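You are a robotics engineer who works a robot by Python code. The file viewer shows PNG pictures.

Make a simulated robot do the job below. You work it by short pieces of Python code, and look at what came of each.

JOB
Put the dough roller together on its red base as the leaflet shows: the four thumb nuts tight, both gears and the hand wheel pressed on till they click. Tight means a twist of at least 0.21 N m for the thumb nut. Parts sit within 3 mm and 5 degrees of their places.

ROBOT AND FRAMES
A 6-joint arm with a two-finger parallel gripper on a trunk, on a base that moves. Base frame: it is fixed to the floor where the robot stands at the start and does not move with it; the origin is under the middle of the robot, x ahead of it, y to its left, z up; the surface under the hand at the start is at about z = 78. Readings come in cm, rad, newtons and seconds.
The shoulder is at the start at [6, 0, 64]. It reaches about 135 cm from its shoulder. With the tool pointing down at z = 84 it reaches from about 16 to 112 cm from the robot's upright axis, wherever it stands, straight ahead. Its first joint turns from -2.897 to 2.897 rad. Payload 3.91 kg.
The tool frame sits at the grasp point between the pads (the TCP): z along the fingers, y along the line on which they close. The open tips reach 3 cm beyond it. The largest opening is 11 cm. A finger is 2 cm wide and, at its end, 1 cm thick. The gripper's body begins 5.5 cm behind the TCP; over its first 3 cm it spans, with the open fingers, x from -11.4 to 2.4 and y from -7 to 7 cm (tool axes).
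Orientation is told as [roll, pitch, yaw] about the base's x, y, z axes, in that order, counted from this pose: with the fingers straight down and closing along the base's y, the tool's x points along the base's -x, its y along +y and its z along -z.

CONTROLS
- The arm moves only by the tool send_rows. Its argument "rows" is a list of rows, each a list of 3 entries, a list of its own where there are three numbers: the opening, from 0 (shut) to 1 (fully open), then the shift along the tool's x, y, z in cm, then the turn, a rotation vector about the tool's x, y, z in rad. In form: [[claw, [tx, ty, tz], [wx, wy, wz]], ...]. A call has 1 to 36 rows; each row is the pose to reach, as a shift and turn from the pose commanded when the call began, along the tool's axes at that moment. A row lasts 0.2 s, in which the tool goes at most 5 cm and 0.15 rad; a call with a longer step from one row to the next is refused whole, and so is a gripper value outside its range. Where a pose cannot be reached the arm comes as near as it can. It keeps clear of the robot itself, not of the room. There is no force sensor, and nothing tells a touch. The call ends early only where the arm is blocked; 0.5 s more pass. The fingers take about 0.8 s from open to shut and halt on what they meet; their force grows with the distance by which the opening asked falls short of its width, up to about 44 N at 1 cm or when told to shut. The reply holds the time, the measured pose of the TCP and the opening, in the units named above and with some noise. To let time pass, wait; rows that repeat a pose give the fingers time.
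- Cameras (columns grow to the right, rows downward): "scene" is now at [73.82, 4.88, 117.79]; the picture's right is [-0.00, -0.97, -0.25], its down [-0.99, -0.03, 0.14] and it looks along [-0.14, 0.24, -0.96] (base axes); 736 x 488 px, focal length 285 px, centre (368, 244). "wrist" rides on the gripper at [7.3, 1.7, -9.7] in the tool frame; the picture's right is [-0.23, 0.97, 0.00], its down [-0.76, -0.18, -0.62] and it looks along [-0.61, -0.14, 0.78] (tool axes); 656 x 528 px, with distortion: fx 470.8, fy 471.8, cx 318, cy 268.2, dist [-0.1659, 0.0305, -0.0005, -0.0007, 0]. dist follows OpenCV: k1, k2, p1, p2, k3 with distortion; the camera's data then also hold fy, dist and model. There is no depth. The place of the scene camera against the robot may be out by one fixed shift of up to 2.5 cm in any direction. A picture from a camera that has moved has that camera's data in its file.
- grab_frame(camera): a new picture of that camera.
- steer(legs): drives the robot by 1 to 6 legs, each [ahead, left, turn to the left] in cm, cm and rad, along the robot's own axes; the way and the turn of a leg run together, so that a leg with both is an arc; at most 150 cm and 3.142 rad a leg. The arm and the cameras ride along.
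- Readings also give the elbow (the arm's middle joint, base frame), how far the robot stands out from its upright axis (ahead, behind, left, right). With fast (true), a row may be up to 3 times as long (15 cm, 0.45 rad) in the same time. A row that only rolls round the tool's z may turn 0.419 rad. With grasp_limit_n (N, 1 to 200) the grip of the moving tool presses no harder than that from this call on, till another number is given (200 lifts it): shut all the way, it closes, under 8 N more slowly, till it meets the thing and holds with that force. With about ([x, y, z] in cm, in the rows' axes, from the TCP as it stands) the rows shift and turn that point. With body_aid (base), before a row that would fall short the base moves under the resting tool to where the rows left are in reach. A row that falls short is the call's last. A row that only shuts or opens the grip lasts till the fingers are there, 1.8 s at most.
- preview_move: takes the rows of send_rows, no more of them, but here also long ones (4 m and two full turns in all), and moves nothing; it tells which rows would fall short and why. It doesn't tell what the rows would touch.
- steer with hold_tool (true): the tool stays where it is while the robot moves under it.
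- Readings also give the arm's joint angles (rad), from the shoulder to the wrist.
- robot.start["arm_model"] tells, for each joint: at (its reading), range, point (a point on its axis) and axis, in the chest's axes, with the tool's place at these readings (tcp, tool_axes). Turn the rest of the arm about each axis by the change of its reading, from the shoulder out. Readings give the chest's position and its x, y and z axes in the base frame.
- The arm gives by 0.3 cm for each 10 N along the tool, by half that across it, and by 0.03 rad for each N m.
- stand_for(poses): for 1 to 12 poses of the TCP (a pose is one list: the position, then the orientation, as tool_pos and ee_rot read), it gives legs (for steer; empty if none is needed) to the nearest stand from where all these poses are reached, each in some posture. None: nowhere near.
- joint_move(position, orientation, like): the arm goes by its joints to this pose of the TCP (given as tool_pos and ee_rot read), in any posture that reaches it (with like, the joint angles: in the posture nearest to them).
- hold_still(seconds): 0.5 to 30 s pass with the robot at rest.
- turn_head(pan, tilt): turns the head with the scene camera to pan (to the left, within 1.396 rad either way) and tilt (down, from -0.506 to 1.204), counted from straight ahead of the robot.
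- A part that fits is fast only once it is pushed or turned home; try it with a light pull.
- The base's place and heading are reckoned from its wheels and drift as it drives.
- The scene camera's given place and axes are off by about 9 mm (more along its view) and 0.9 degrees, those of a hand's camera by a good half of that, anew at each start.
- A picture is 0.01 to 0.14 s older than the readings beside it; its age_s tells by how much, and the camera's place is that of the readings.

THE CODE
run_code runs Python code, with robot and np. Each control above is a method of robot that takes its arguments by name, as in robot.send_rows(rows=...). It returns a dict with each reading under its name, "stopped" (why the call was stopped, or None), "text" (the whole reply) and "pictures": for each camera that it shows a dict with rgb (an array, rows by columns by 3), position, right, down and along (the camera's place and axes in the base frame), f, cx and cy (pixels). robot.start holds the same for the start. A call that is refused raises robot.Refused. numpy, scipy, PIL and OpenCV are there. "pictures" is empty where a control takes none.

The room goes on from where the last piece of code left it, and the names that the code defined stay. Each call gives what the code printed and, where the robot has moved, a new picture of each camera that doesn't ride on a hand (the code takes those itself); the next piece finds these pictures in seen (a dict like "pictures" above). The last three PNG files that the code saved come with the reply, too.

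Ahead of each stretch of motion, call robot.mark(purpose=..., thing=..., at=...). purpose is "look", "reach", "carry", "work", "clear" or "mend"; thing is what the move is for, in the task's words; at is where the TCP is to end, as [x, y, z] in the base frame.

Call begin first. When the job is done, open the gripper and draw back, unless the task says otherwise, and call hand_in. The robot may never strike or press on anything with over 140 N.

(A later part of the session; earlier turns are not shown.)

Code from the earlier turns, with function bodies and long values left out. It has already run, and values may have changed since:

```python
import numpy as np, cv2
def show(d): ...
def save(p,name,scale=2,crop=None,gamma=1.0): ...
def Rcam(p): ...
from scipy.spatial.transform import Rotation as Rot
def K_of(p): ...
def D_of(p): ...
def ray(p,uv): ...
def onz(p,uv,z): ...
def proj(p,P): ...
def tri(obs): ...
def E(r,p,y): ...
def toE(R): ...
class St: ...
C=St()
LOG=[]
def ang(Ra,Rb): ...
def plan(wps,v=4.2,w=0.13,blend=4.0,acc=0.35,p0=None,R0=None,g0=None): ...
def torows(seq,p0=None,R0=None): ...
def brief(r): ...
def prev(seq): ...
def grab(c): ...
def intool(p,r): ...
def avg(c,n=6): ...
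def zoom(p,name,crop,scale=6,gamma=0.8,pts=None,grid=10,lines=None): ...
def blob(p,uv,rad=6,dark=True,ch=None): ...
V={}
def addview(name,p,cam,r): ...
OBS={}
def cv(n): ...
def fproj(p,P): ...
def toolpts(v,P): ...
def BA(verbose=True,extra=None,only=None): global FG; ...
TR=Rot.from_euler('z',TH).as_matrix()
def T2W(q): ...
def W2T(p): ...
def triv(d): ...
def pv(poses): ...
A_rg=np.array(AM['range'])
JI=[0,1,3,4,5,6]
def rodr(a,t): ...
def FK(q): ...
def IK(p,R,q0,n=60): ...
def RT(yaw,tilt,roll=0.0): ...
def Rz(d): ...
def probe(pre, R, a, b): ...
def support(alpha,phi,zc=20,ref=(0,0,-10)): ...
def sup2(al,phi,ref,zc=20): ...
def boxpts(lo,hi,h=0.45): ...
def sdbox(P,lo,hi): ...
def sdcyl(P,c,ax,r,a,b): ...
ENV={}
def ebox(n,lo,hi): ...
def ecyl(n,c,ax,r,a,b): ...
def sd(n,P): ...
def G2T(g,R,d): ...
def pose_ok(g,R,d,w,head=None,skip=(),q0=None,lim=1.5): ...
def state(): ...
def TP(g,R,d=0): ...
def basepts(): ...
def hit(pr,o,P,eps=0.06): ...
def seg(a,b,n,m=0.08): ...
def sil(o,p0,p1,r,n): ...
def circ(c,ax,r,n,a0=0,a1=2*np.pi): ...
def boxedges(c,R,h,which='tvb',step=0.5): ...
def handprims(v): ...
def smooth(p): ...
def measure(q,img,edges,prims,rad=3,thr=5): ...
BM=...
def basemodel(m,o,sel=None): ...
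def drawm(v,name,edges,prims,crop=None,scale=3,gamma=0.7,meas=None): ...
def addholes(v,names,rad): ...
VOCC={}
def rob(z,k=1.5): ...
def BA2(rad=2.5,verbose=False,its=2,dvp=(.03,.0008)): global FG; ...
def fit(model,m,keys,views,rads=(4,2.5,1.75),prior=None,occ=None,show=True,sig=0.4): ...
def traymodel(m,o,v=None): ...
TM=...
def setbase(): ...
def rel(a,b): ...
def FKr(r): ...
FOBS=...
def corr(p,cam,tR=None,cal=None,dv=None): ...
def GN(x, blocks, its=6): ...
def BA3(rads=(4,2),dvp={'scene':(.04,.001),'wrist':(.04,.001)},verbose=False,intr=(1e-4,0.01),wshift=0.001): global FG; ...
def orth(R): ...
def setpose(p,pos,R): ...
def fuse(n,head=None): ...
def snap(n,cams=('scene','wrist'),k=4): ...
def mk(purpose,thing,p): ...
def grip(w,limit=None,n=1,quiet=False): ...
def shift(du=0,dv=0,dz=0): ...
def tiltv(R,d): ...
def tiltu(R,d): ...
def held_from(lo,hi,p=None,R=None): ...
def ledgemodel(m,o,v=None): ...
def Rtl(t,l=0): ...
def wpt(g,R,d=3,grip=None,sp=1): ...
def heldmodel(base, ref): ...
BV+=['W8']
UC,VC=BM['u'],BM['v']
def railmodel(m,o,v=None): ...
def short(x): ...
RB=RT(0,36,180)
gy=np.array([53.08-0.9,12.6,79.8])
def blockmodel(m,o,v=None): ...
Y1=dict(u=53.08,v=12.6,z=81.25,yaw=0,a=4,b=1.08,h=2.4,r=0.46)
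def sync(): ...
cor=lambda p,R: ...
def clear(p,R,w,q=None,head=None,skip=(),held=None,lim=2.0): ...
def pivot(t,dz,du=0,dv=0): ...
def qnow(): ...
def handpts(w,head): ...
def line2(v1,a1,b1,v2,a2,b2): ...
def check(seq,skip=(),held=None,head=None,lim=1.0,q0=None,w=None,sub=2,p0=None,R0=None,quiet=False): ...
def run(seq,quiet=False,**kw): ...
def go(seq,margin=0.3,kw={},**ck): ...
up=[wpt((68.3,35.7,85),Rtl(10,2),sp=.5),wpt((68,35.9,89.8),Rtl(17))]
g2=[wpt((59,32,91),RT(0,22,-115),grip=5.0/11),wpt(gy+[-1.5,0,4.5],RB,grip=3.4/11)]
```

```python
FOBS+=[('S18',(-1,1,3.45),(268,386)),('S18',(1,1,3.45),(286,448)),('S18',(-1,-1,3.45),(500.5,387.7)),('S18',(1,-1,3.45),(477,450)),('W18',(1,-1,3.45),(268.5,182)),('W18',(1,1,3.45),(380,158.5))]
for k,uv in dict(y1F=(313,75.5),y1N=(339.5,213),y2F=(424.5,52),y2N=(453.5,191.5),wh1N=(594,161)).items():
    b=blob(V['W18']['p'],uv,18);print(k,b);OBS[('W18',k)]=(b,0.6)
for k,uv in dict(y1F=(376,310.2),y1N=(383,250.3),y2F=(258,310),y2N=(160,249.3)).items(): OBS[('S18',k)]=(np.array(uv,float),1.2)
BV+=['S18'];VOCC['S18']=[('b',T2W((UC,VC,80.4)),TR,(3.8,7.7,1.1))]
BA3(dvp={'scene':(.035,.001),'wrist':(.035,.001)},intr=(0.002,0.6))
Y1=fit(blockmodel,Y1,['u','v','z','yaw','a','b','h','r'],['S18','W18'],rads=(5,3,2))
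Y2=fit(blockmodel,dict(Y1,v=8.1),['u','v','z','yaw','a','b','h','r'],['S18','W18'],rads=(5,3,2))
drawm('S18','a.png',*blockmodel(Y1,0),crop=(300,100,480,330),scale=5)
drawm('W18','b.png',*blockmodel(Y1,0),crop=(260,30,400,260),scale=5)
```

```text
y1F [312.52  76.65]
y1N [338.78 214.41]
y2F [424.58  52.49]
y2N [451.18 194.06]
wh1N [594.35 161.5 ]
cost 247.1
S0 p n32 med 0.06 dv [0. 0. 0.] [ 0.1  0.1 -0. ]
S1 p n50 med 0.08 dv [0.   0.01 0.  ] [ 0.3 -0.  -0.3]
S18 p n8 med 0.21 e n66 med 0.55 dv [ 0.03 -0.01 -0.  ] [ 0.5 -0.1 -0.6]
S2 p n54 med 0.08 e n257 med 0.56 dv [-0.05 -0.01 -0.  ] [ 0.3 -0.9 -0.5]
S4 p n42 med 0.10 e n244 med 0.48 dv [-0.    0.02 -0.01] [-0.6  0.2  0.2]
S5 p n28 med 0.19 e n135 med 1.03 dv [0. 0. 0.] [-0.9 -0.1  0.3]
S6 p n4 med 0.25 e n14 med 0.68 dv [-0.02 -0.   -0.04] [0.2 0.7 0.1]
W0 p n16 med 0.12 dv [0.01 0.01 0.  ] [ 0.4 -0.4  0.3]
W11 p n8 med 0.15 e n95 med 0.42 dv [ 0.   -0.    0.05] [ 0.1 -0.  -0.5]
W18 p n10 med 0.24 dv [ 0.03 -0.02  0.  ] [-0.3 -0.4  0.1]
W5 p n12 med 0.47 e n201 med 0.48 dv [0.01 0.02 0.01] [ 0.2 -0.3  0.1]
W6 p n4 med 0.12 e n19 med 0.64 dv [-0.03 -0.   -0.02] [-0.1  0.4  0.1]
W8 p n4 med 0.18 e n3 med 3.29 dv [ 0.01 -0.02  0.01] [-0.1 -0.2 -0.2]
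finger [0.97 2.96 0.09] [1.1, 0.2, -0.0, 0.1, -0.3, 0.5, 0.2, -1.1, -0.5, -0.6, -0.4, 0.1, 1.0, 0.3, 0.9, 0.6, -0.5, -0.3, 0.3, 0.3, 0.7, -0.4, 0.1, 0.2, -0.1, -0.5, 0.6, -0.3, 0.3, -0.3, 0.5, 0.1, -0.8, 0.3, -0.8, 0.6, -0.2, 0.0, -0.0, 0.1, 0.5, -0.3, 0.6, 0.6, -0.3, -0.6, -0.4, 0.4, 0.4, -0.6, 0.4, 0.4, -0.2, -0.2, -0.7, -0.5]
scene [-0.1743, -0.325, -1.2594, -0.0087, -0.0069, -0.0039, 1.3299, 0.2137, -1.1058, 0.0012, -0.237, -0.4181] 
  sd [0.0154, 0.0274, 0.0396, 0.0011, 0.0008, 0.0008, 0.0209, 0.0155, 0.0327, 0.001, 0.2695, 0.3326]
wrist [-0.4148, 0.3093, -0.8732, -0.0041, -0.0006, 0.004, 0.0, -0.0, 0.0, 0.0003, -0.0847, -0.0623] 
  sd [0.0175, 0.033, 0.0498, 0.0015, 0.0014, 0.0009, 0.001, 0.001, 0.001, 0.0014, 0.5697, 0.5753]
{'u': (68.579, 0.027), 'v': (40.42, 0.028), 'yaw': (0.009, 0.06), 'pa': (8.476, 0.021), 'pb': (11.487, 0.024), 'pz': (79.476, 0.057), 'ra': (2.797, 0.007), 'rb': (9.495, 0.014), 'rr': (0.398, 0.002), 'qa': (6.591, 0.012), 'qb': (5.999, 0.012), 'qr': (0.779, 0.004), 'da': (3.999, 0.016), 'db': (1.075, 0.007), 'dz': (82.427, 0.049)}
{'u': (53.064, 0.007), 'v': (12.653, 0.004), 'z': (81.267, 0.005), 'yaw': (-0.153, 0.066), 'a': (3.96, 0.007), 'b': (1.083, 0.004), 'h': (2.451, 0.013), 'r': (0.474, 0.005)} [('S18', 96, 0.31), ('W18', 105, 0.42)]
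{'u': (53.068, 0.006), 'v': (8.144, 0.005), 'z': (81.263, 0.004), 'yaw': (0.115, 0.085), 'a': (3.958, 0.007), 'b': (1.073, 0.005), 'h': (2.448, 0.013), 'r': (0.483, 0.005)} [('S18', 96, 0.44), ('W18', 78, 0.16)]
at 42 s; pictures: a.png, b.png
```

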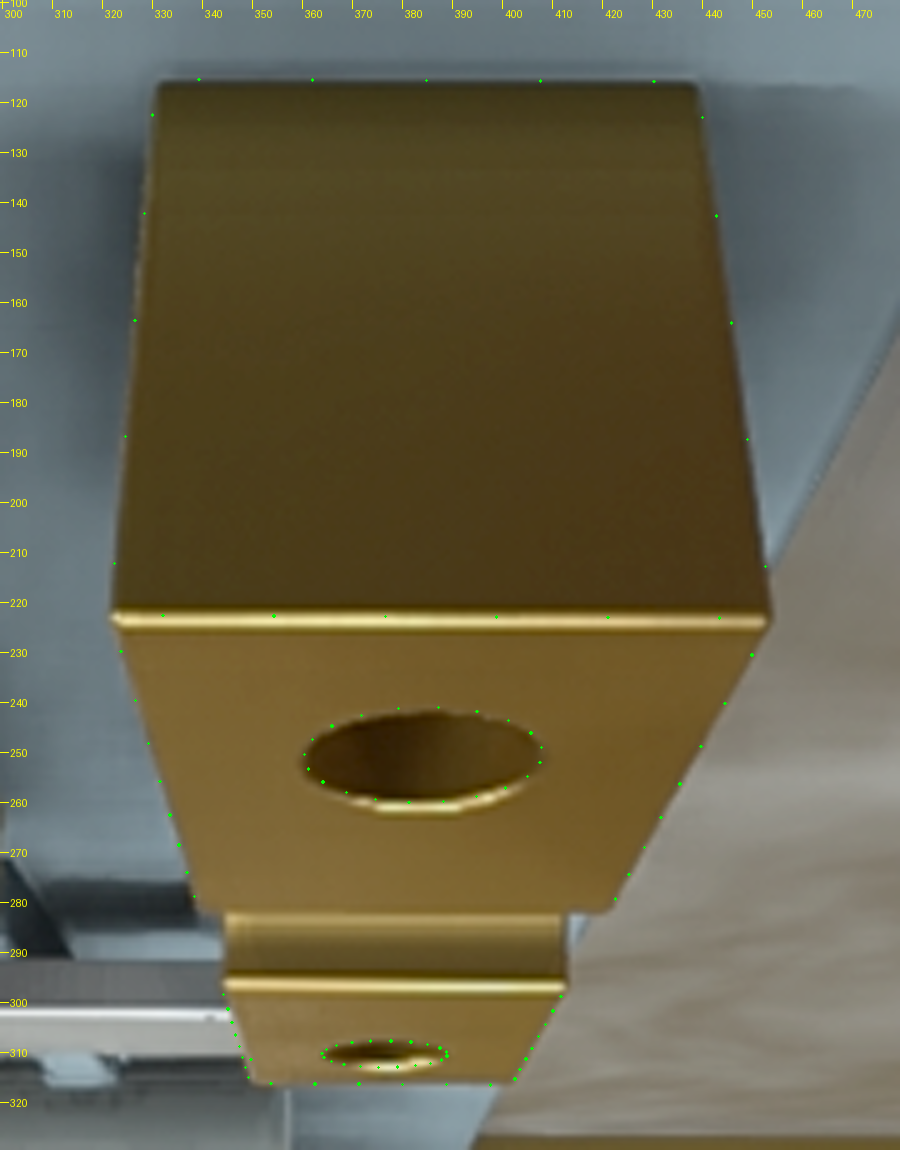

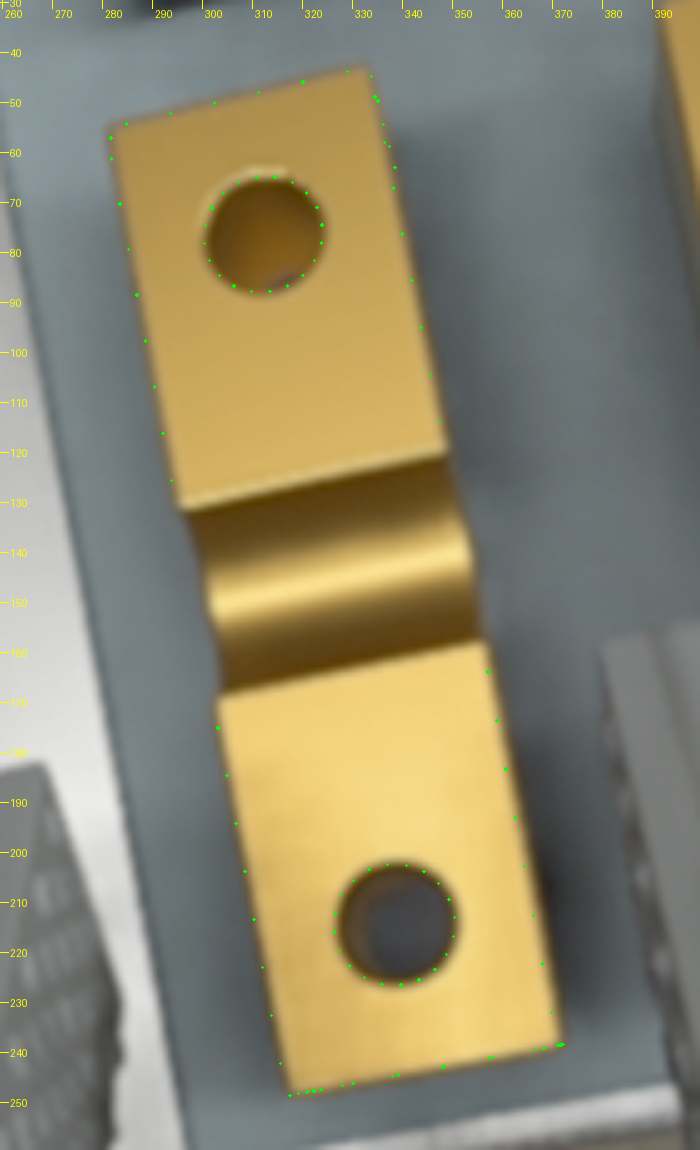

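```python
UC,VC=68.56,40.43;setbase()
for n,v,z in(('y1',12.65,81.27),('y2',8.14,81.27),('wh1',3.64,83.77),('r1',-5.37,80.57),('r2',-9.87,80.57)): ebox(n,(49.06,v-1.1,78.8),(57.06,v+1.1,z))
ebox('mat',(48.5,-34.4,78),(80.8,15.2,78.8))
def errnow(): return W2T(np.array(C.last['tool_pos'])-C.p)
def descend_grip(wps,limit,skip=(),margin=0.15,w=0):
    go(plan(wps,blend=1.5),margin,skip=skip)
    e=errnow();re_=ang(E(*C.last['ee_rot']),C.R)
    if np.linalg.norm(e)>0.3 or re_>0.012: raise RuntimeError('hand did not arrive')
    return grip(w,limit)
gy=np.array([52.16,12.72,79.85])
descend_grip([wpt(gy+[-0.3,0,1.6],RB,sp=.5),wpt(gy,RB,sp=.3)],25)
snap(19)
Y1g=fit(blockmodel,Y1,['u','v','z','yaw','pit','rol'],['S19','W19'],rads=(8,4,2)) if Y1.setdefault('pit',0)==0 and Y1.setdefault('rol',0)==0 else None
for v,n in(('S19','a.png'),('W19','b.png')): drawm(v,n,*blockmodel(Y1g,0),scale=2)
```

```text
4 rows; q end [-0.56 -0.33  0.    2.41 -0.48  0.52 -2.39] margins [2.29 1.08 0.16 2.39 1.39 0.55] min|q5| 0.52 max dq 0.04 
  near: ['finger-y2 0.31@3', 'finger-mat 0.42@3', 'finger-y1 0.55@2']
t 43.0 TCP [50.38 12.6  82.18] open 3.45 err [-0.02 -0.12 -0.1 ] [-0.0, 0.004, 0.002] q [-0.567, -0.33, 0.0, 2.41, -0.475, 0.522, -2.395] [0.0, -0.4, -0.005]
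t 44.0 TCP [50.39 12.6  82.15] open 2.18 err [-0.01 -0.12 -0.13] [-0.001, 0.0, -0.0] q [-0.567, -0.33, 0.0, 2.412, -0.482, 0.52, -2.386] [0.0, -0.4, -0.005]
snap 19 TCP(table) [50.39 12.68 82.18] meas-cmd(table) [-0.01 -0.04 -0.1 ] [-0.0004, -0.0005, 0.0012]
{'u': (53.056, 0.009), 'v': (12.681, 0.005), 'z': (81.249, 0.015), 'yaw': (-0.054, 0.097), 'pit': (0.296, 0.22), 'rol': (0.198, 0.23)} [('S19', 9, 0.2), ('W19', 74, 0.67)]
at 44 s; pictures: scene, a.png, b.png
```

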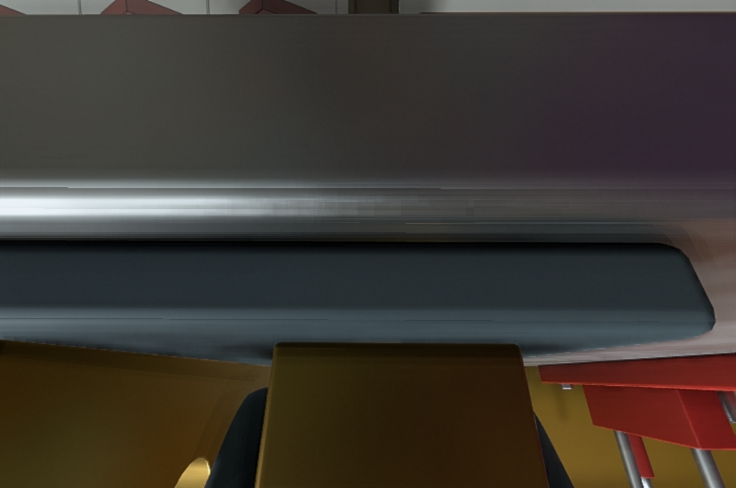

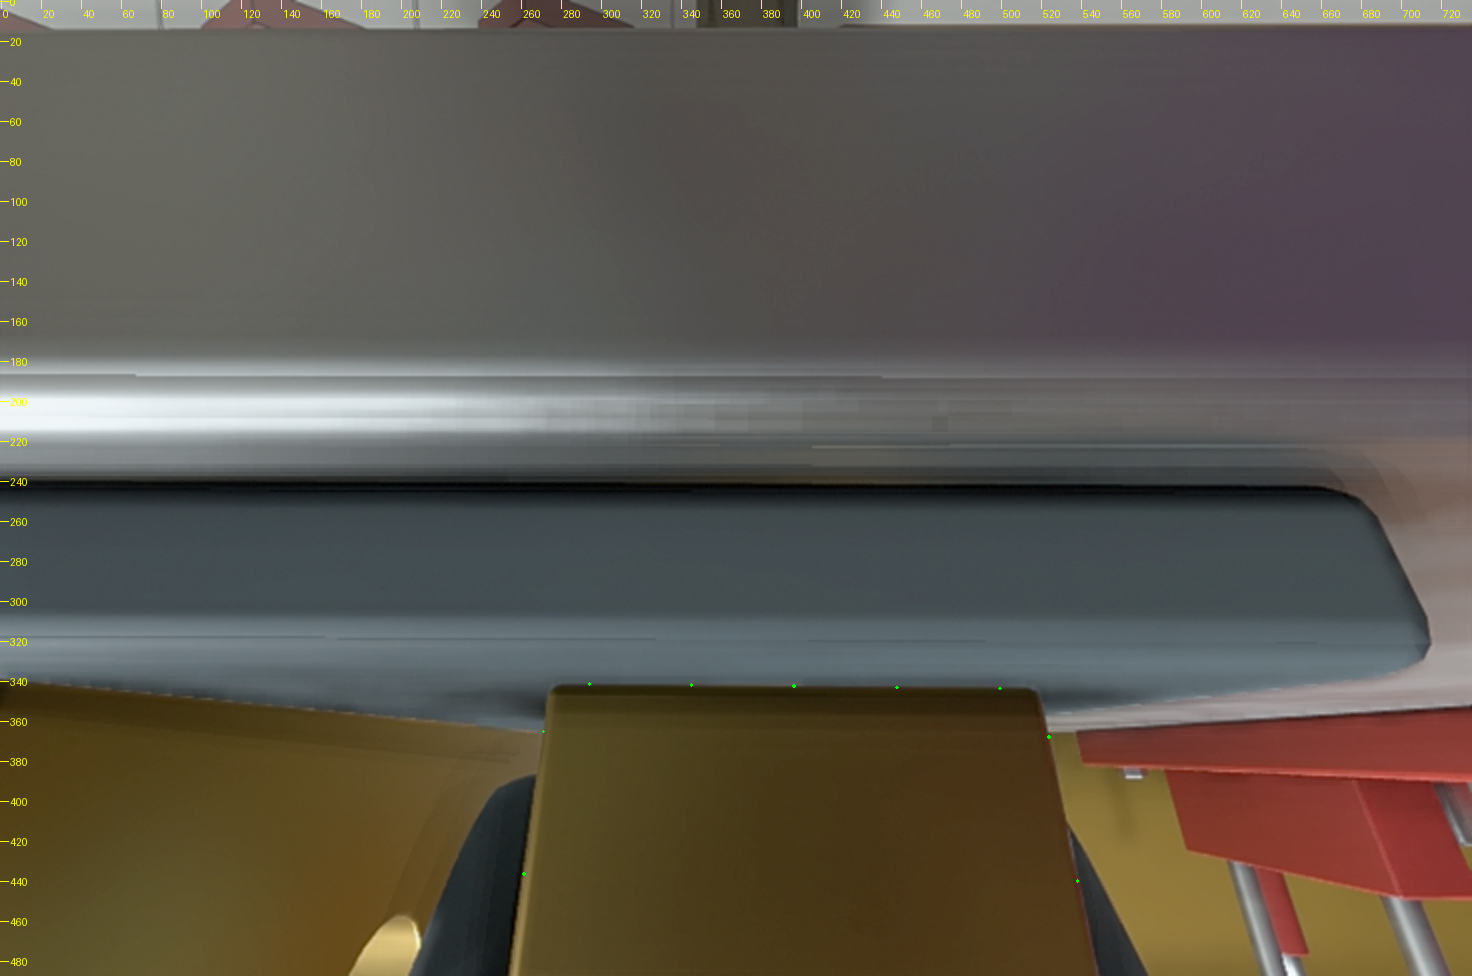

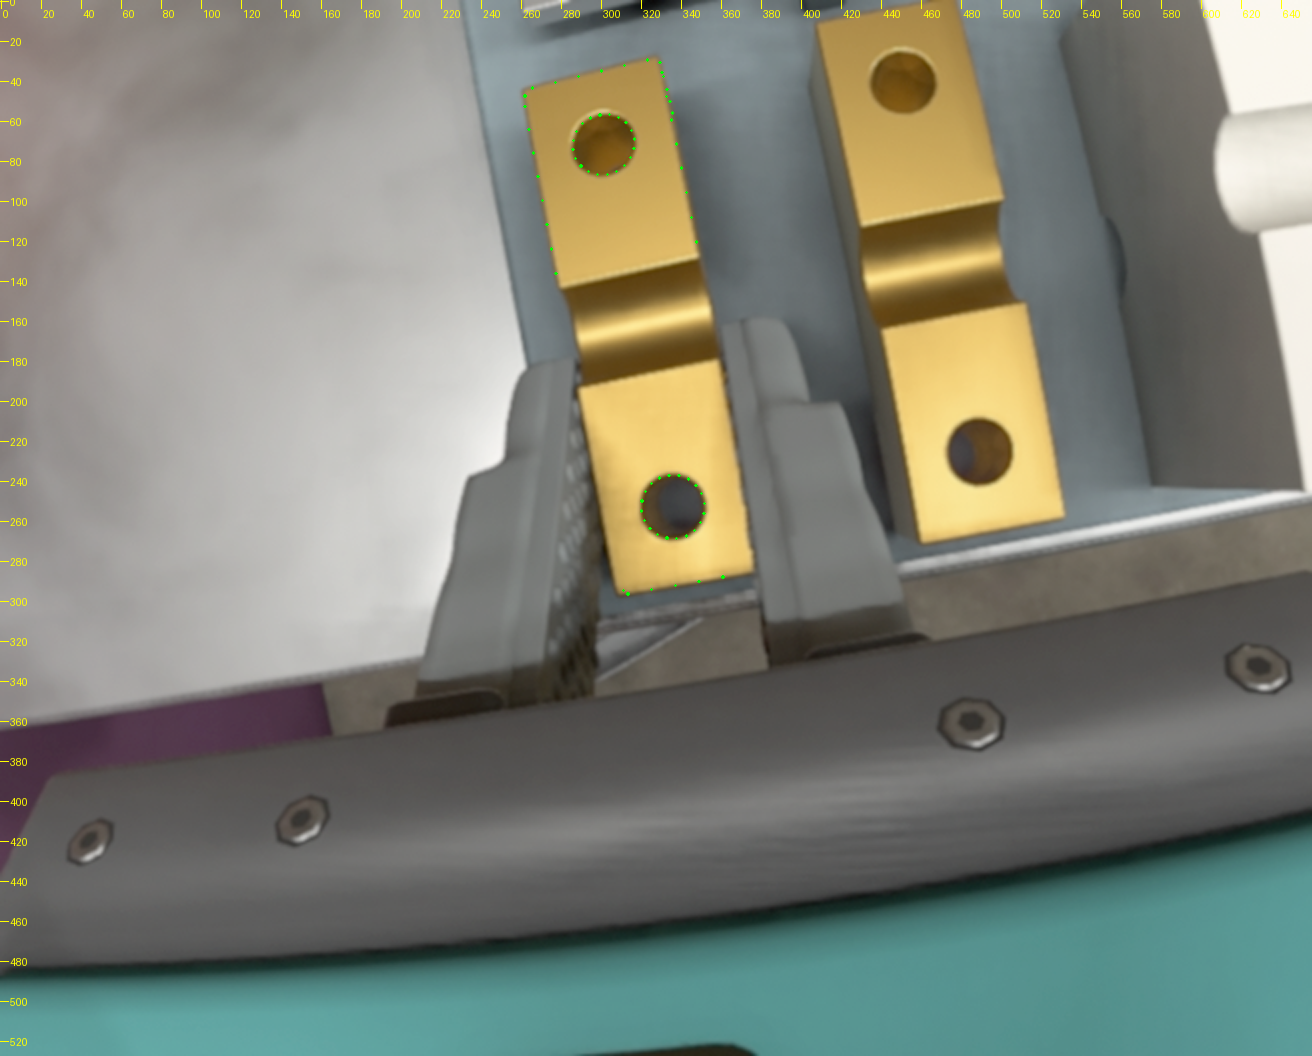

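```python
def mpose(m): return T2W((m['u'],m['v'],m['z'])),TR@Rot.from_euler('ZYX',[m['yaw'],m.get('pit',0),m.get('rol',0)],degrees=True).as_matrix()
def inhand(m,v):
    c,R=mpose(m);return V[v]['tR'].T@(c-V[v]['tp']),V[v]['tR'].T@R
def toolfor(IH,uvz,Rpart=None):
    Rp=TR if Rpart is None else Rpart;R=Rp@IH[1].T;return T2W(uvz)-R@IH[0],R
def partnow(IH,p=None,R=None):
    p=C.mp if p is None else p;R=C.mR if R is None else R
    c=W2T(p+R@IH[0]);e=Rot.from_matrix(TR.T@R@IH[1]).as_euler('ZYX',degrees=True);return dict(u=c[0],v=c[1],z=c[2],yaw=e[0],pit=e[1],rol=e[2])
def heldpts(IH,lo,hi): return boxpts(lo,hi,0.5)@IH[1].T+IH[0]
def pw(IH,uvz,Rp=None,grip=None,sp=1): return (*toolfor(IH,uvz,Rp),grip,sp)
Y1g.update(pit=0,rol=0,z=81.27);IH=inhand(Y1g,'W19');HB=heldpts(IH,(-4,-1.1,-2.5),(4,1.1,0));del ENV['y1']
tgt=(UC,VC+9.5,94.24+2.5+0.55)
mk('carry','brass block',toolfor(IH,(UC,VC+9.5,84.95))[0])
r=go(plan([pw(IH,(53.06,12.8,85),sp=.7),pw(IH,(55,30,96)),pw(IH,(63,48,99)),pw(IH,tgt,sp=.6)],blend=5),0.25,held=HB,w=2.2,lim=1.5)
snap(20)
def both(n,models,crop={},scale=2,gam=0.7):
    for c,f in(('S','a.png'),('W','b.png')):
        v=c+str(n);o=cv(v)['position'];e=[];pr=[]
        for mod,m in models:
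            a,b=mod(m,o,v);e+=a;pr+=b
        drawm(v,f,e,pr,crop=crop.get(c),scale=scale if not hasattr(scale,'get') else scale[c],gamma=gam)
def rodmodel(m,o,v=None):
    R=TR@Rz(m['yaw']);c=T2W((m['u'],m['v'],0));E_=[];Pm=[]
    for s in m.get('sides',(-1,1)):
        for t in(-1,1):
            a=c+R@np.array([t*2.8,s*9.5,m['z0']]);b=c+R@np.array([t*2.8,s*9.5,m['z']]);Pm.append(('c',a,b-[0,0,.3],0.4));E_+=sil(o,a,b-[0,0,2.6],0.4,14);E_.append(circ(b,[0,0,1],m['rt'],16))
    return E_,Pm
RD=dict(u=UC,v=VC,yaw=0,z=94.24,z0=82.5,rt=0.28)
Yn=dict(Y1g,**partnow(IH));print(Yn)
both(20,[(lambda m,o,v:(blockmodel(m,o)[0],[]),Yn),(rodmodel,RD)])
```

```text
16 rows; q end [-0.98  0.18  0.    1.59 -0.54  0.98 -2.11] margins [1.85 1.11 0.16 2.31 1.01 0.56] min|q5| 0.53 max dq 0.08 
  near: ['held-rodNL 0.49@15', 'held-rodFL 0.49@15', 'held-mat 0.58@0', 'finger-mat 0.94@0', 'finger-y2 1.13@0', 'finger-rodNL 1.19@14', 'held-table 1.33@0']
t 48.2 TCP [65.92 49.85 98.17] open 2.18 err [ 0.02 -0.07 -0.03] [-0.0, 0.001, -0.001] q [-0.981, 0.178, 0.0, 1.597, -0.543, 0.976, -2.107] [0.0, -0.4, -0.005]
snap 20 TCP(table) [65.93 49.88 98.14] meas-cmd(table) [ 0.04 -0.04 -0.06] [-0.0007, 0.0002, -0.0001]
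{'u': np.float64(68.59613711211263), 'v': np.float64(49.884794389988514), 'z': np.float64(97.22897917145373), 'yaw': np.float64(-0.006352470673552718), 'a': np.float64(3.9595524275633096), 'b': np.float64(1.083307336231785), 'h': np.float64(2.4513924649821215), 'r': np.float64(0.4742162960127938), 'pit': np.float64(0.012202085775098357), 'rol': np.float64(-0.04195648555983969)}
at 48 s; pictures: scene, a.png, b.png
```

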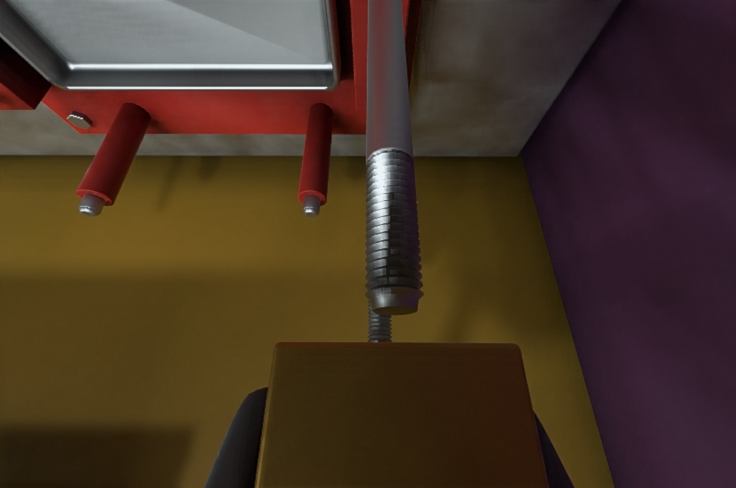

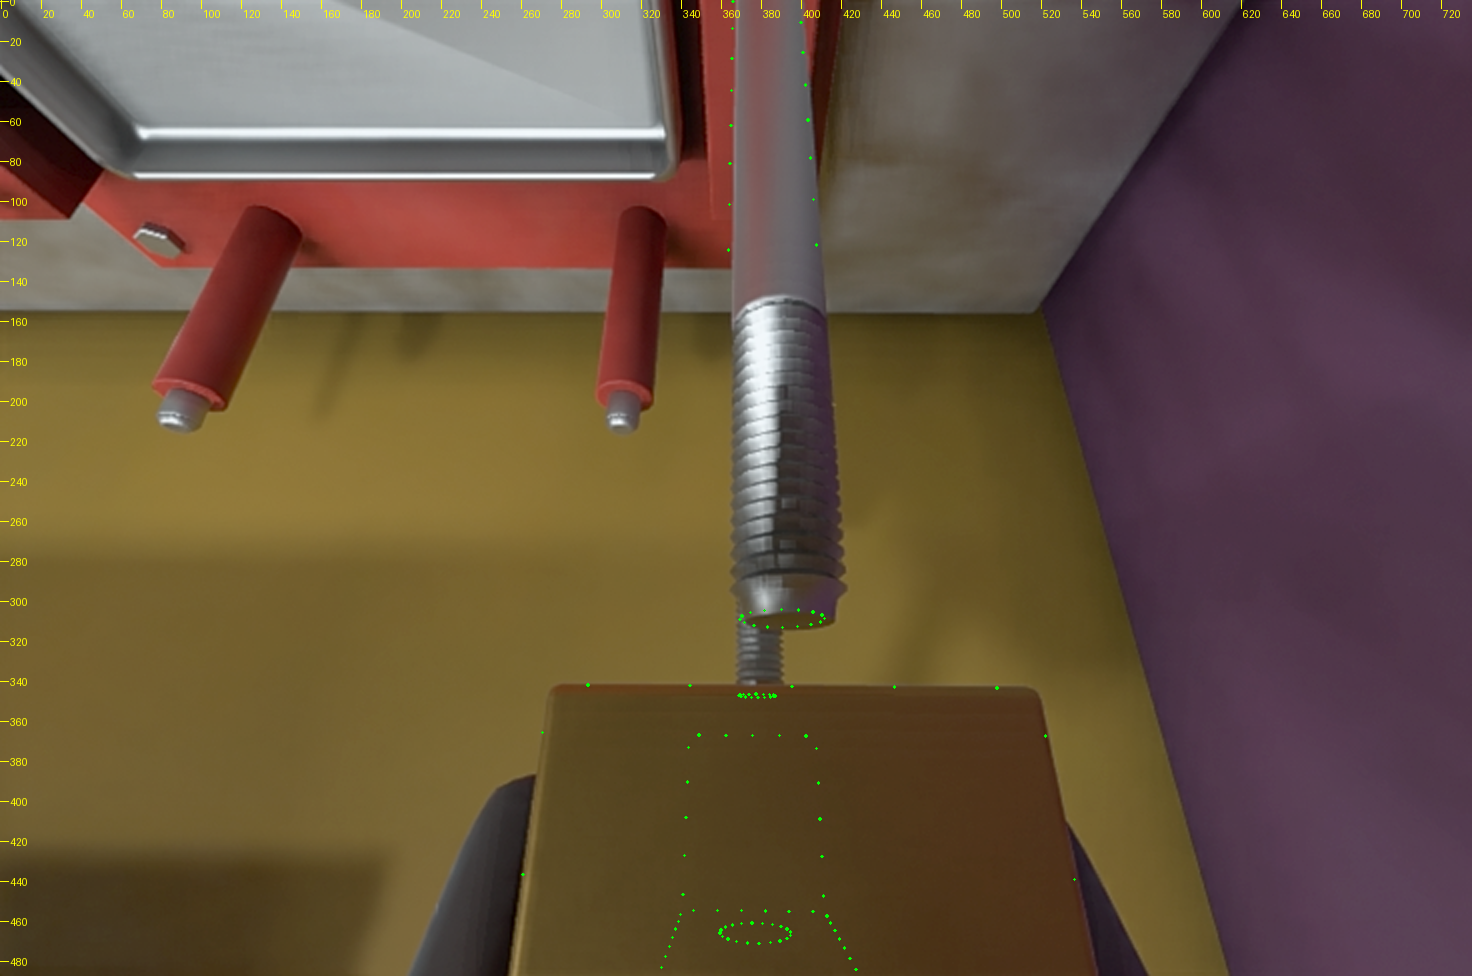

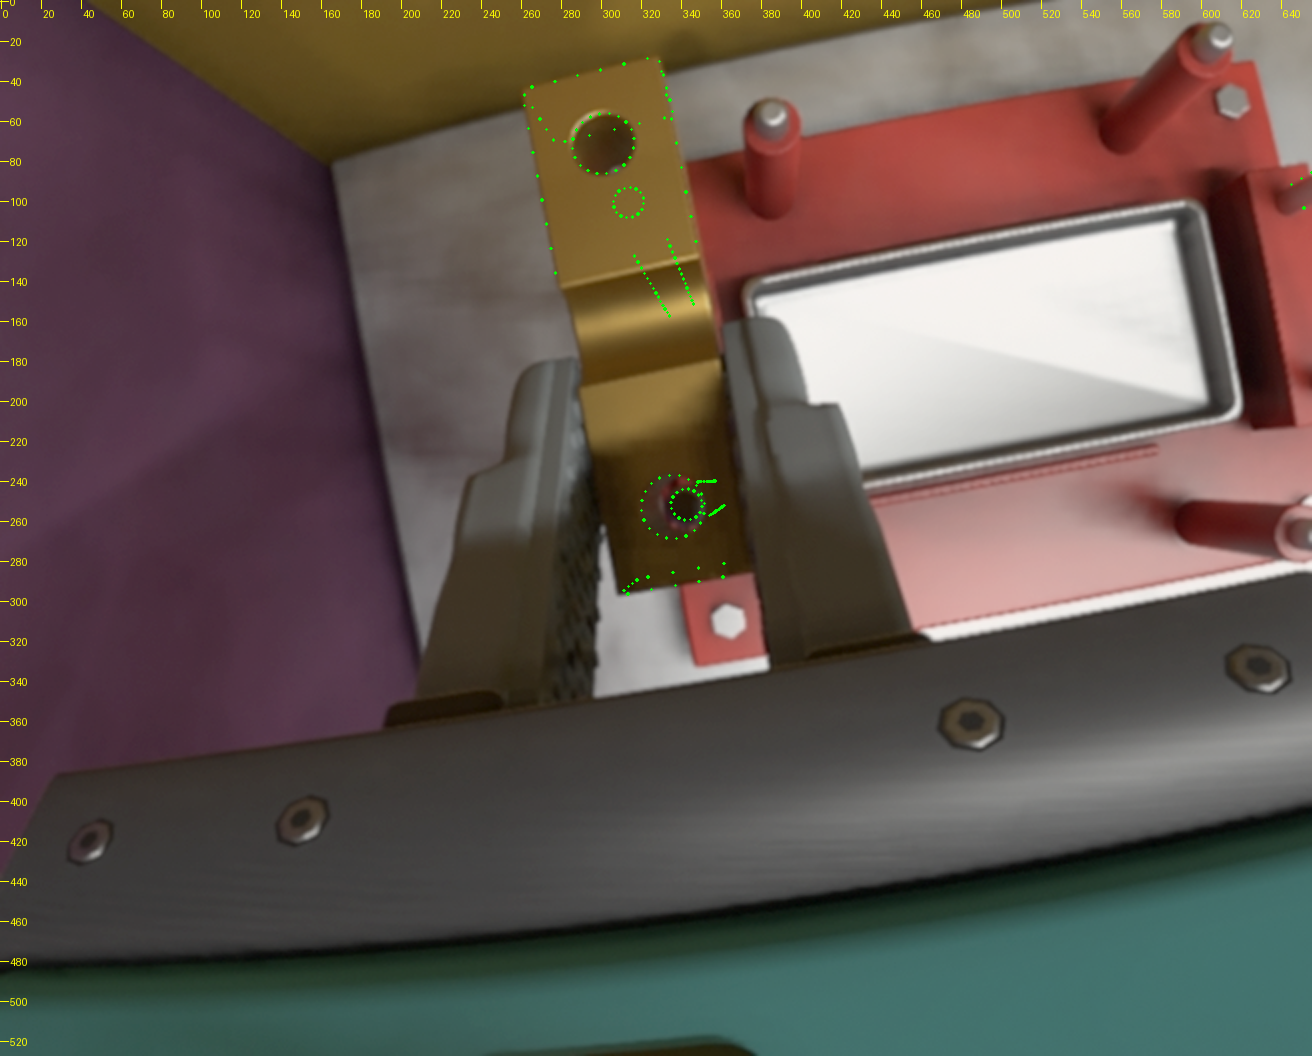

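```python
def basefull(m,o,v=None):
    e,pr=basemodel(m,o);R=TR@Rz(m['yaw']);c=T2W((m['u'],m['v'],0))
    for s in(-1,1):
        for t in(-1,1):
            b=c+R@np.array([t*2.8,s*9.5,94.24]);e+=sil(o,b-[0,0,2.3],b-[0,0,.4],0.41,8)
            b=c+R@np.array([t*6.6,s*6,86.05]);e+=sil(o,b,b+[0,0,.6],0.4,4)
    return e,pr
BM.update(pa=8.48,pb=11.48,ra=2.8,rb=9.5,qa=6.6,qb=6.0,rz=94.24,qz=86.05)
OCC=[('b',T2W((UC,VC,80.4)),TR,(3.75,7.7,1.0))]
def locate(n,occ=[],rads=(5,3,2),cams='SW'):
    return fit(basefull,BM,['u','v','yaw'],[c+str(n) for c in cams],occ=OCC+occ,rads=rads,prior={'yaw':(0.05,0.15)})
Yn=fit(blockmodel,Yn,['u','v','z','yaw','pit','rol'],['S20','W20'],rads=(4,2),prior={'pit':(Yn['pit'],.3),'rol':(Yn['rol'],.2),'yaw':(Yn['yaw'],.2)})
ob=[('b',*blockmodel(Yn,0)[1][0][1:3],(4.15,1.25,1.4))]
B=locate(20,ob);locate(20,ob,cams='S');locate(20,ob,cams='W')
print('tray far rim',line2('S20',(70,88),(320,88),'W20',(400,133),(580,102)))
for z in (81.2,81.4): print(z,[W2T(onz(cv('W20'),uv,z))[:2] for uv in[(400,132.5),(580,102.5),(440,243),(600,214),(611,160)]],[W2T(onz(cv('S20'),uv,z))[:2] for uv in[(70,88),(320,88),(333,30),(20,50)]])
```

```text
{'u': (68.58, 0.008), 'v': (49.884, 0.005), 'z': (97.229, 0.012), 'yaw': (-0.056, 0.072), 'pit': (-0.037, 0.176), 'rol': (-0.022, 0.144)} [('S20', 9, 0.19), ('W20', 56, 0.39)]
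{'u': (68.537, 0.009), 'v': (40.454, 0.003), 'yaw': (-0.076, 0.05)} [('S20', 122, 0.42), ('W20', 90, 0.5)]
{'u': (68.561, 0.012), 'v': (40.456, 0.003), 'yaw': (-0.108, 0.06)} [('S20', 127, 0.34)]
{'u': (68.515, 0.012), 'v': (40.426, 0.012), 'yaw': (0.02, 0.082)} [('W20', 86, 0.36)]
tray far rim [array([72.12, 33.78, 81.37]), array([72.34, 46.94, 81.03])]
81.2 [array([72.32, 46.05]), array([72.13, 34.37]), array([65.03, 44.89]), array([64.98, 34.49]), array([68.2 , 33.11])] [array([72.24, 33.58]), array([72.21, 46.97]), array([69.41, 47.98]), array([70.28, 33.08])]
81.4 [array([72.28, 46.06]), array([72.09, 34.47]), array([65.03, 44.91]), array([64.98, 34.58]), array([68.19, 33.21])] [array([72.09, 33.81]), array([72.06, 47.01]), array([69.3, 48. ]), array([70.16, 33.32])]
at 48 s; pictures: none, as the robot has not moved
```

```python
def thread(d,first=1.15,pre=0.45):
    p0=C.p.copy();seq=[(p0+T2W((d[0],d[1],-z)),C.R,C.g) for z in (0.15,pre-0.05,pre+0.25,first)]
    run(seq);e=errnow();return e
e=thread((B['u']-Yn['u'],B['v']+9.5-Yn['v']))
if e[2]<0.2:
    zt=82.47+2.5-partnow(IH,C.p,C.R)['z']
    seq=plan([(shift(0,0,zt+0.6),None,None,0.55),(shift(0,0,zt+0.03),None,None,0.15)],blend=0.3)
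    go(seq,0.3,w=2.2,skip=['pedL'],lim=1.3)
snap(21);Yn=dict(Yn,**partnow(IH));print(Yn)
both(21,[(blockmodel,Yn),(basefull,B)])
```

```text
t 49.5 TCP [65.97 49.87 97.02] open 2.18 err [ 0.12 -0.13 -0.03] [-0.001, -0.0, 0.0] q [-0.983, 0.18, 0.0, 1.613, -0.553, 0.96, -2.094] [0.0, -0.4, -0.005]
7 rows; q end [-0.98  0.23  0.    1.76 -0.64  0.8  -1.95] margins [1.88 1.65 0.81 2.22 1.05 0.91] min|q5| 0.80 max dq 0.03 
  near: ['finger-rodNL 0.61@2', 'rail-rodNL 0.79@4']
t 51.4 TCP [65.97 50.08 85.82] open 2.18 err [ 0.12  0.08 -0.09] [-0.001, -0.0, 0.0] q [-0.983, 0.225, 0.0, 1.763, -0.644, 0.798, -1.95] [0.0, -0.4, -0.005]
snap 21 TCP(table) [65.94 50.05 85.87] meas-cmd(table) [ 0.09  0.06 -0.04] [-0.0012, -0.0005, 0.0]
{'u': np.float64(68.60879708439988), 'v': np.float64(50.05580053098997), 'z': np.float64(84.95746348221031), 'yaw': np.float64(0.002608773694558779), 'a': np.float64(3.9595524275633096), 'b': np.float64(1.083307336231785), 'h': np.float64(2.4513924649821215), 'r': np.float64(0.4742162960127938), 'pit': np.float64(-0.030562502003020155), 'rol': np.float64(-0.06840171912598772)}
at 51 s; pictures: scene, a.png, b.png
```

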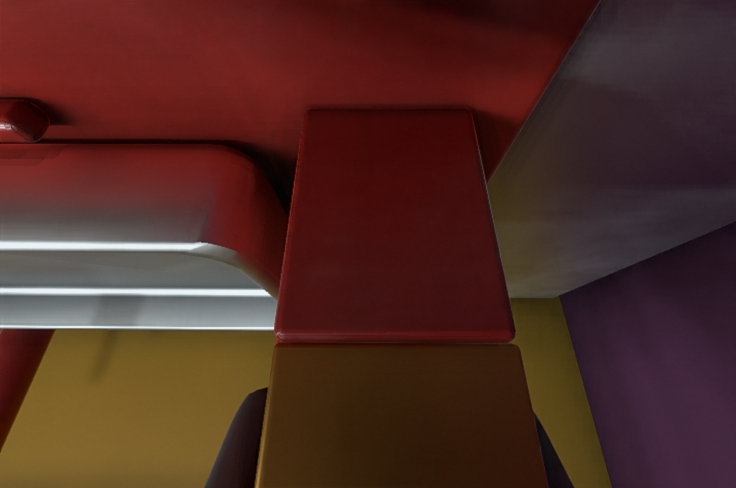

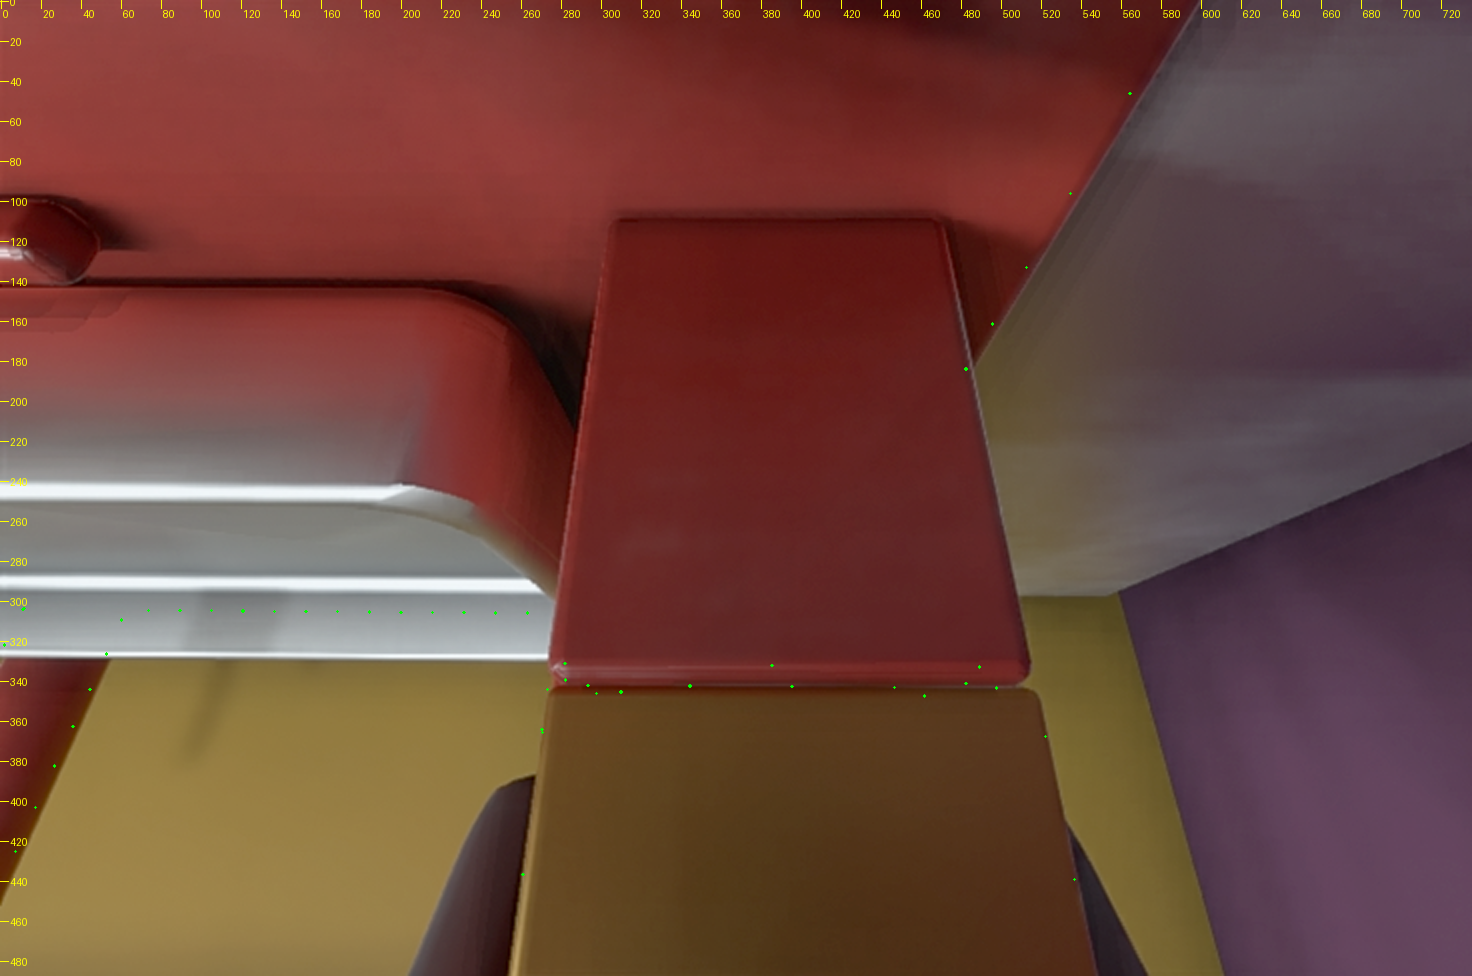

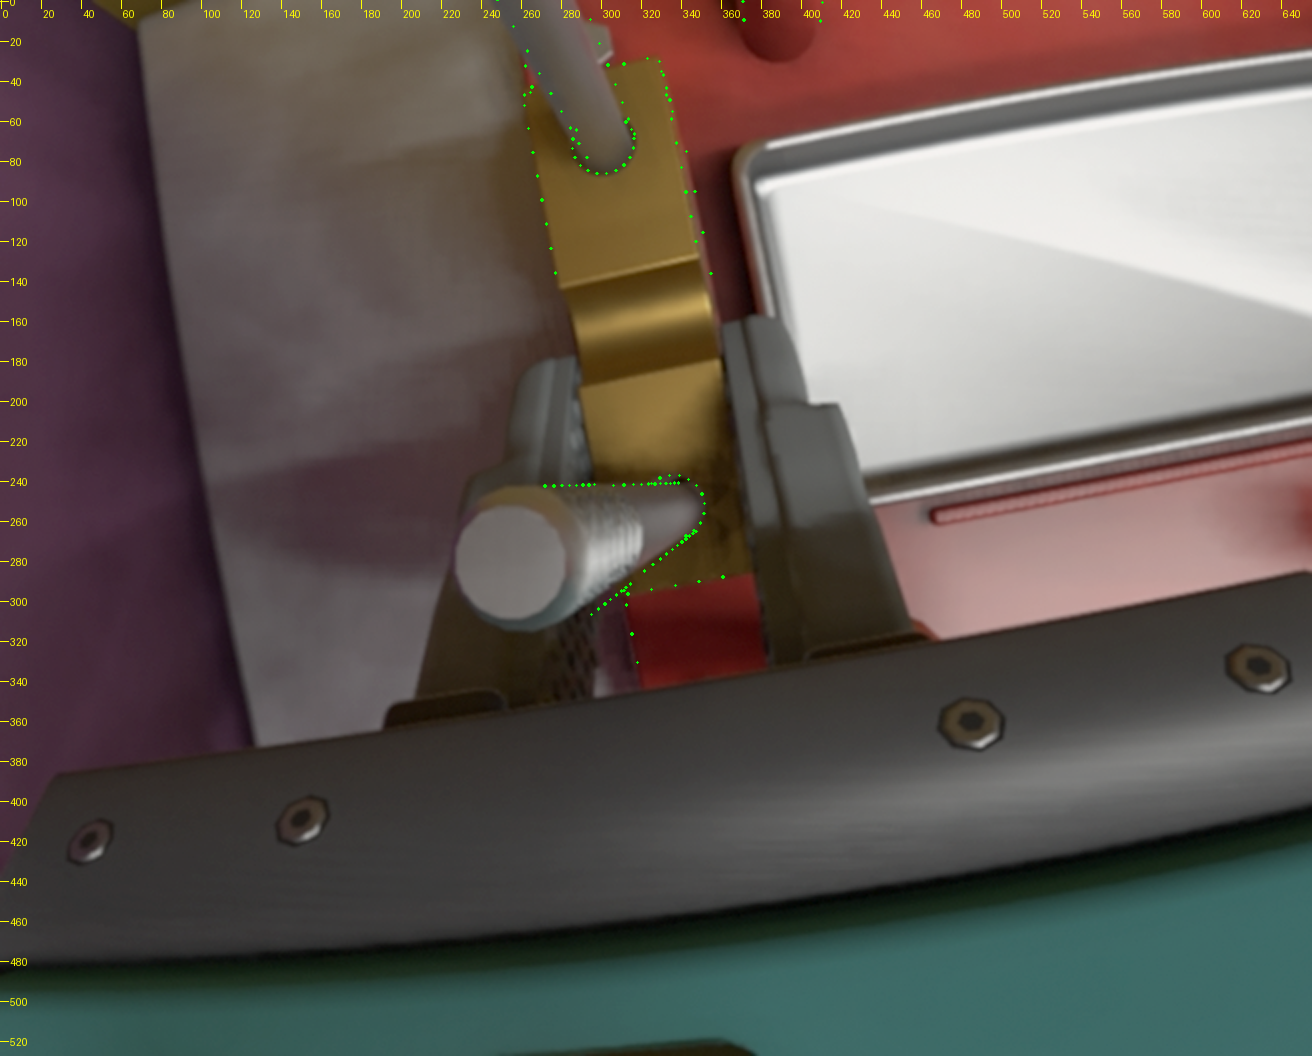

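```python
def tipT(): return W2T(C.p+3*C.R[:,2])
def release(w,thing,to):
    mk('clear',thing,to);return grip(w)
ebox('brL',(UC-4,VC+8.4,82.4),(UC+4,VC+10.6,85))
release(3.3,'brass block',shift(-6,0,8))
t=tipT();gy=np.array([52.16,8.14+0.15,79.9])
mk('reach','brass block',TP(gy,RB,3))
descend_grip([wpt(t+[-1.6,0.1,3.2],RB,sp=.6),wpt(t+[-5,0,6.5],RB),wpt((55,36,90),RB),wpt(gy+[-1.5,0.1,5.5],RB),wpt(gy+[-0.3,0,1.6],RB,sp=.5),wpt(gy,RB,sp=.3)],25)
snap(22)
Yg=fit(blockmodel,dict(Y1g,u=53.07,v=8.2),['u','v','z','yaw'],['S22','W22'],rads=(8,4,2))
both(22,[(blockmodel,Yg)],scale=1)
```

```text
t 52.0 TCP [65.86 50.02 85.99] open 3.31 err [0.01 0.03 0.08] [-0.0, 0.001, -0.001] q [-0.983, 0.227, 0.0, 1.761, -0.642, 0.801, -1.951] [0.0, -0.4, -0.005]
18 rows; q end [-0.44 -0.36  0.    2.43 -0.35  0.49 -2.6 ] margins [1.84 1.05 0.14 2.23 1.11 0.35] min|q5| 0.49 max dq 0.14 
  near: ['finger-y2 0.39@16', 'finger-wh1 0.40@16', 'finger-brL 0.43@1', 'finger-mat 0.47@17', 'finger-pedL 0.99@0']
t 56.8 TCP [50.38  8.13 82.16] open 3.31 err [-0.02 -0.16 -0.17] [0.002, 0.0, -0.002] q [-0.443, -0.36, 0.0, 2.431, -0.356, 0.485, -2.594] [0.0, -0.4, -0.005]
t 57.9 TCP [50.32  8.22 82.16] open 2.21 err [-0.07 -0.07 -0.17] [0.001, 0.002, -0.003] q [-0.447, -0.358, 0.0, 2.431, -0.36, 0.487, -2.588] [0.0, -0.4, -0.005]
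snap 22 TCP(table) [50.38  8.27 82.17] meas-cmd(table) [-0.02 -0.02 -0.16] [0.0016, 0.0014, -0.0032]
{'u': (52.946, 0.005), 'v': (8.268, 0.004), 'z': (81.297, 0.003), 'yaw': (-0.28, 0.065)} [('S22', 9, 0.13), ('W22', 74, 0.56)]
at 58 s; pictures: scene, a.png, b.png
```

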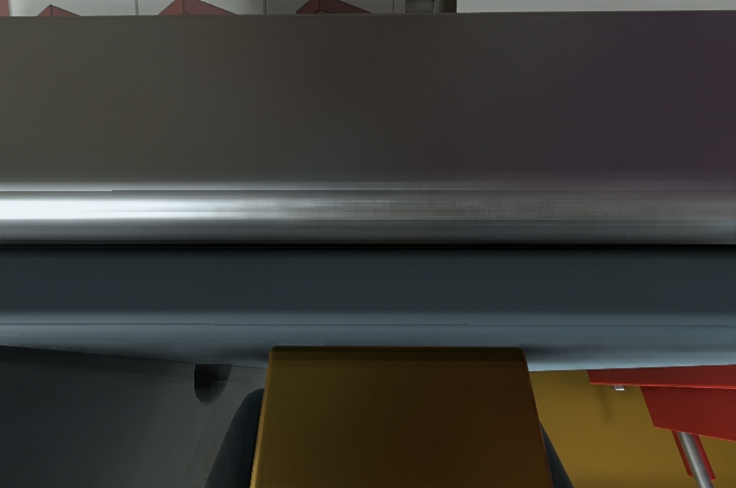

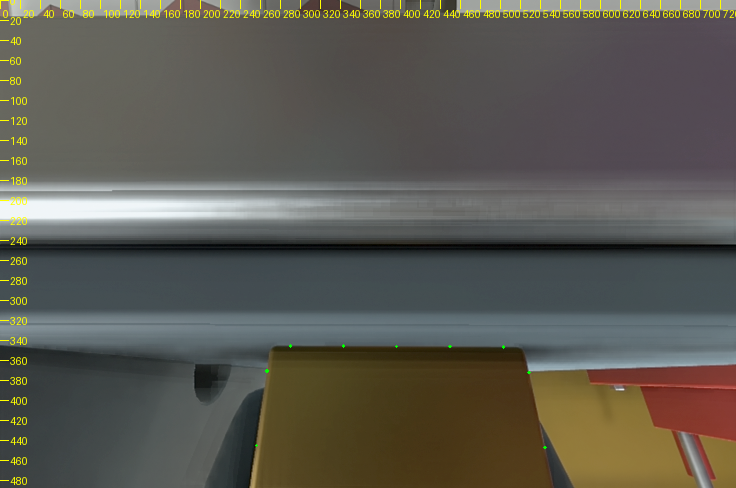

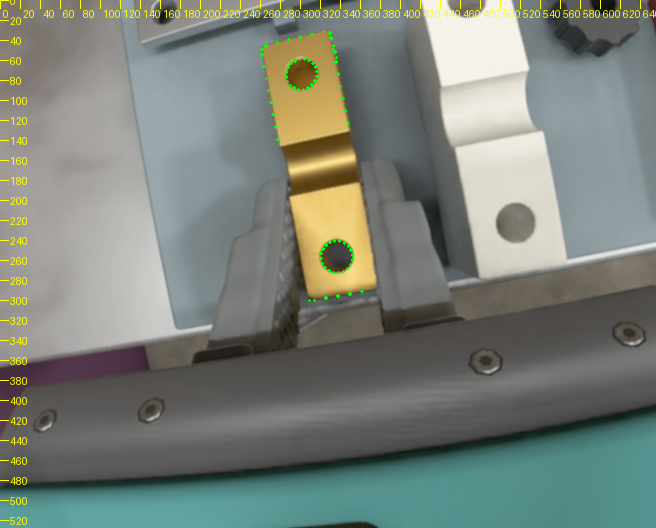

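```python
def hover_block(n,Yg,pick,side,name,thing,seat,first,mids,h=2.5):
    global IH,Yn,B
    IH=inhand(Yg,pick);HB=heldpts(IH,(-4,-1.1,-h),(4,1.1,0));ENV.pop(name,None)
    tgt=(UC-0.04,VC+side*9.5+0.04,94.24+h+0.55)
    mk('carry',thing,toolfor(IH,(UC,VC+side*9.5,seat+h))[0])
    go(plan(first(IH)+[pw(IH,(a,b,c+h)) for a,b,c in mids]+[pw(IH,tgt,sp=.6)],blend=5),0.25,held=HB,w=2.2,lim=1.5)
    return look_block(n,Yg,side)
def look_block(n,Yg,side,model=None):
    global Yn,B
    model=model or blockmodel
    snap(n);Yn=dict(Yg,**partnow(IH))
    Yn=fit(model,Yn,['u','v','z','yaw','pit','rol'],['S%d'%n,'W%d'%n],rads=(4,2),prior={'pit':(Yn['pit'],.3),'rol':(Yn['rol'],.2),'yaw':(Yn['yaw'],.2)})
    pr=model(Yn,0)[1][0];ob=[('b',pr[1],pr[2],np.array(pr[3])+0.15)]
    B=locate(n,ob);d=(B['u']-Yn['u'],B['v']+side*9.5-Yn['v']);print('offset',np.round(d,3),'yaw',round(B['yaw']-Yn['yaw'],2))
    both(n,[(model,Yn),(basefull,B)],scale=2);return d
OCC+=[('b',T2W((UC,VC+9.5,83.75)),TR,(4.1,1.2,1.3))]
d=hover_block(23,Yg,'W22',-1,'y2','brass block',82.47,lambda IH:[pw(IH,(53,8.6,85.5),sp=.7)],[(55,18,92),(62.5,29,96.3)])
```

```text
13 rows; q end [-0.75 -0.02  0.    1.83 -0.45  0.84 -2.34] margins [2.09 1.08 0.14 2.41 1.14 0.36] min|q5| 0.50 max dq 0.08 
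  near: ['held-rodNR 0.49@12', 'held-rodFR 0.49@12', 'held-mat 0.67@0', 'finger-mat 0.99@0', 'finger-wh1 0.99@0', 'finger-rodNR 1.13@11', 'held-table 1.42@0']
t 61.0 TCP [66.   30.96 98.01] open 2.21 err [ 0.05  0.   -0.15] [0.003, -0.0, -0.002] q [-0.752, -0.024, 0.0, 1.836, -0.449, 0.834, -2.335] [0.0, -0.4, -0.005]
snap 23 TCP(table) [66.   30.99 98.04] meas-cmd(table) [ 0.05  0.03 -0.12] [0.0038, -0.0006, 0.0003]
{'u': (68.575, 0.008), 'v': (30.999, 0.005), 'z': (97.169, 0.012), 'yaw': (-0.118, 0.07), 'pit': (-0.018, 0.173), 'rol': (0.224, 0.143)} [('S23', 9, 0.18), ('W23', 60, 0.37)]
{'u': (68.531, 0.009), 'v': (40.47, 0.004), 'yaw': (0.003, 0.045)} [('S23', 114, 0.38), ('W23', 88, 0.36)]
offset [-0.04 -0.03] yaw 0.12
at 61 s; pictures: scene, a.png, b.png
```

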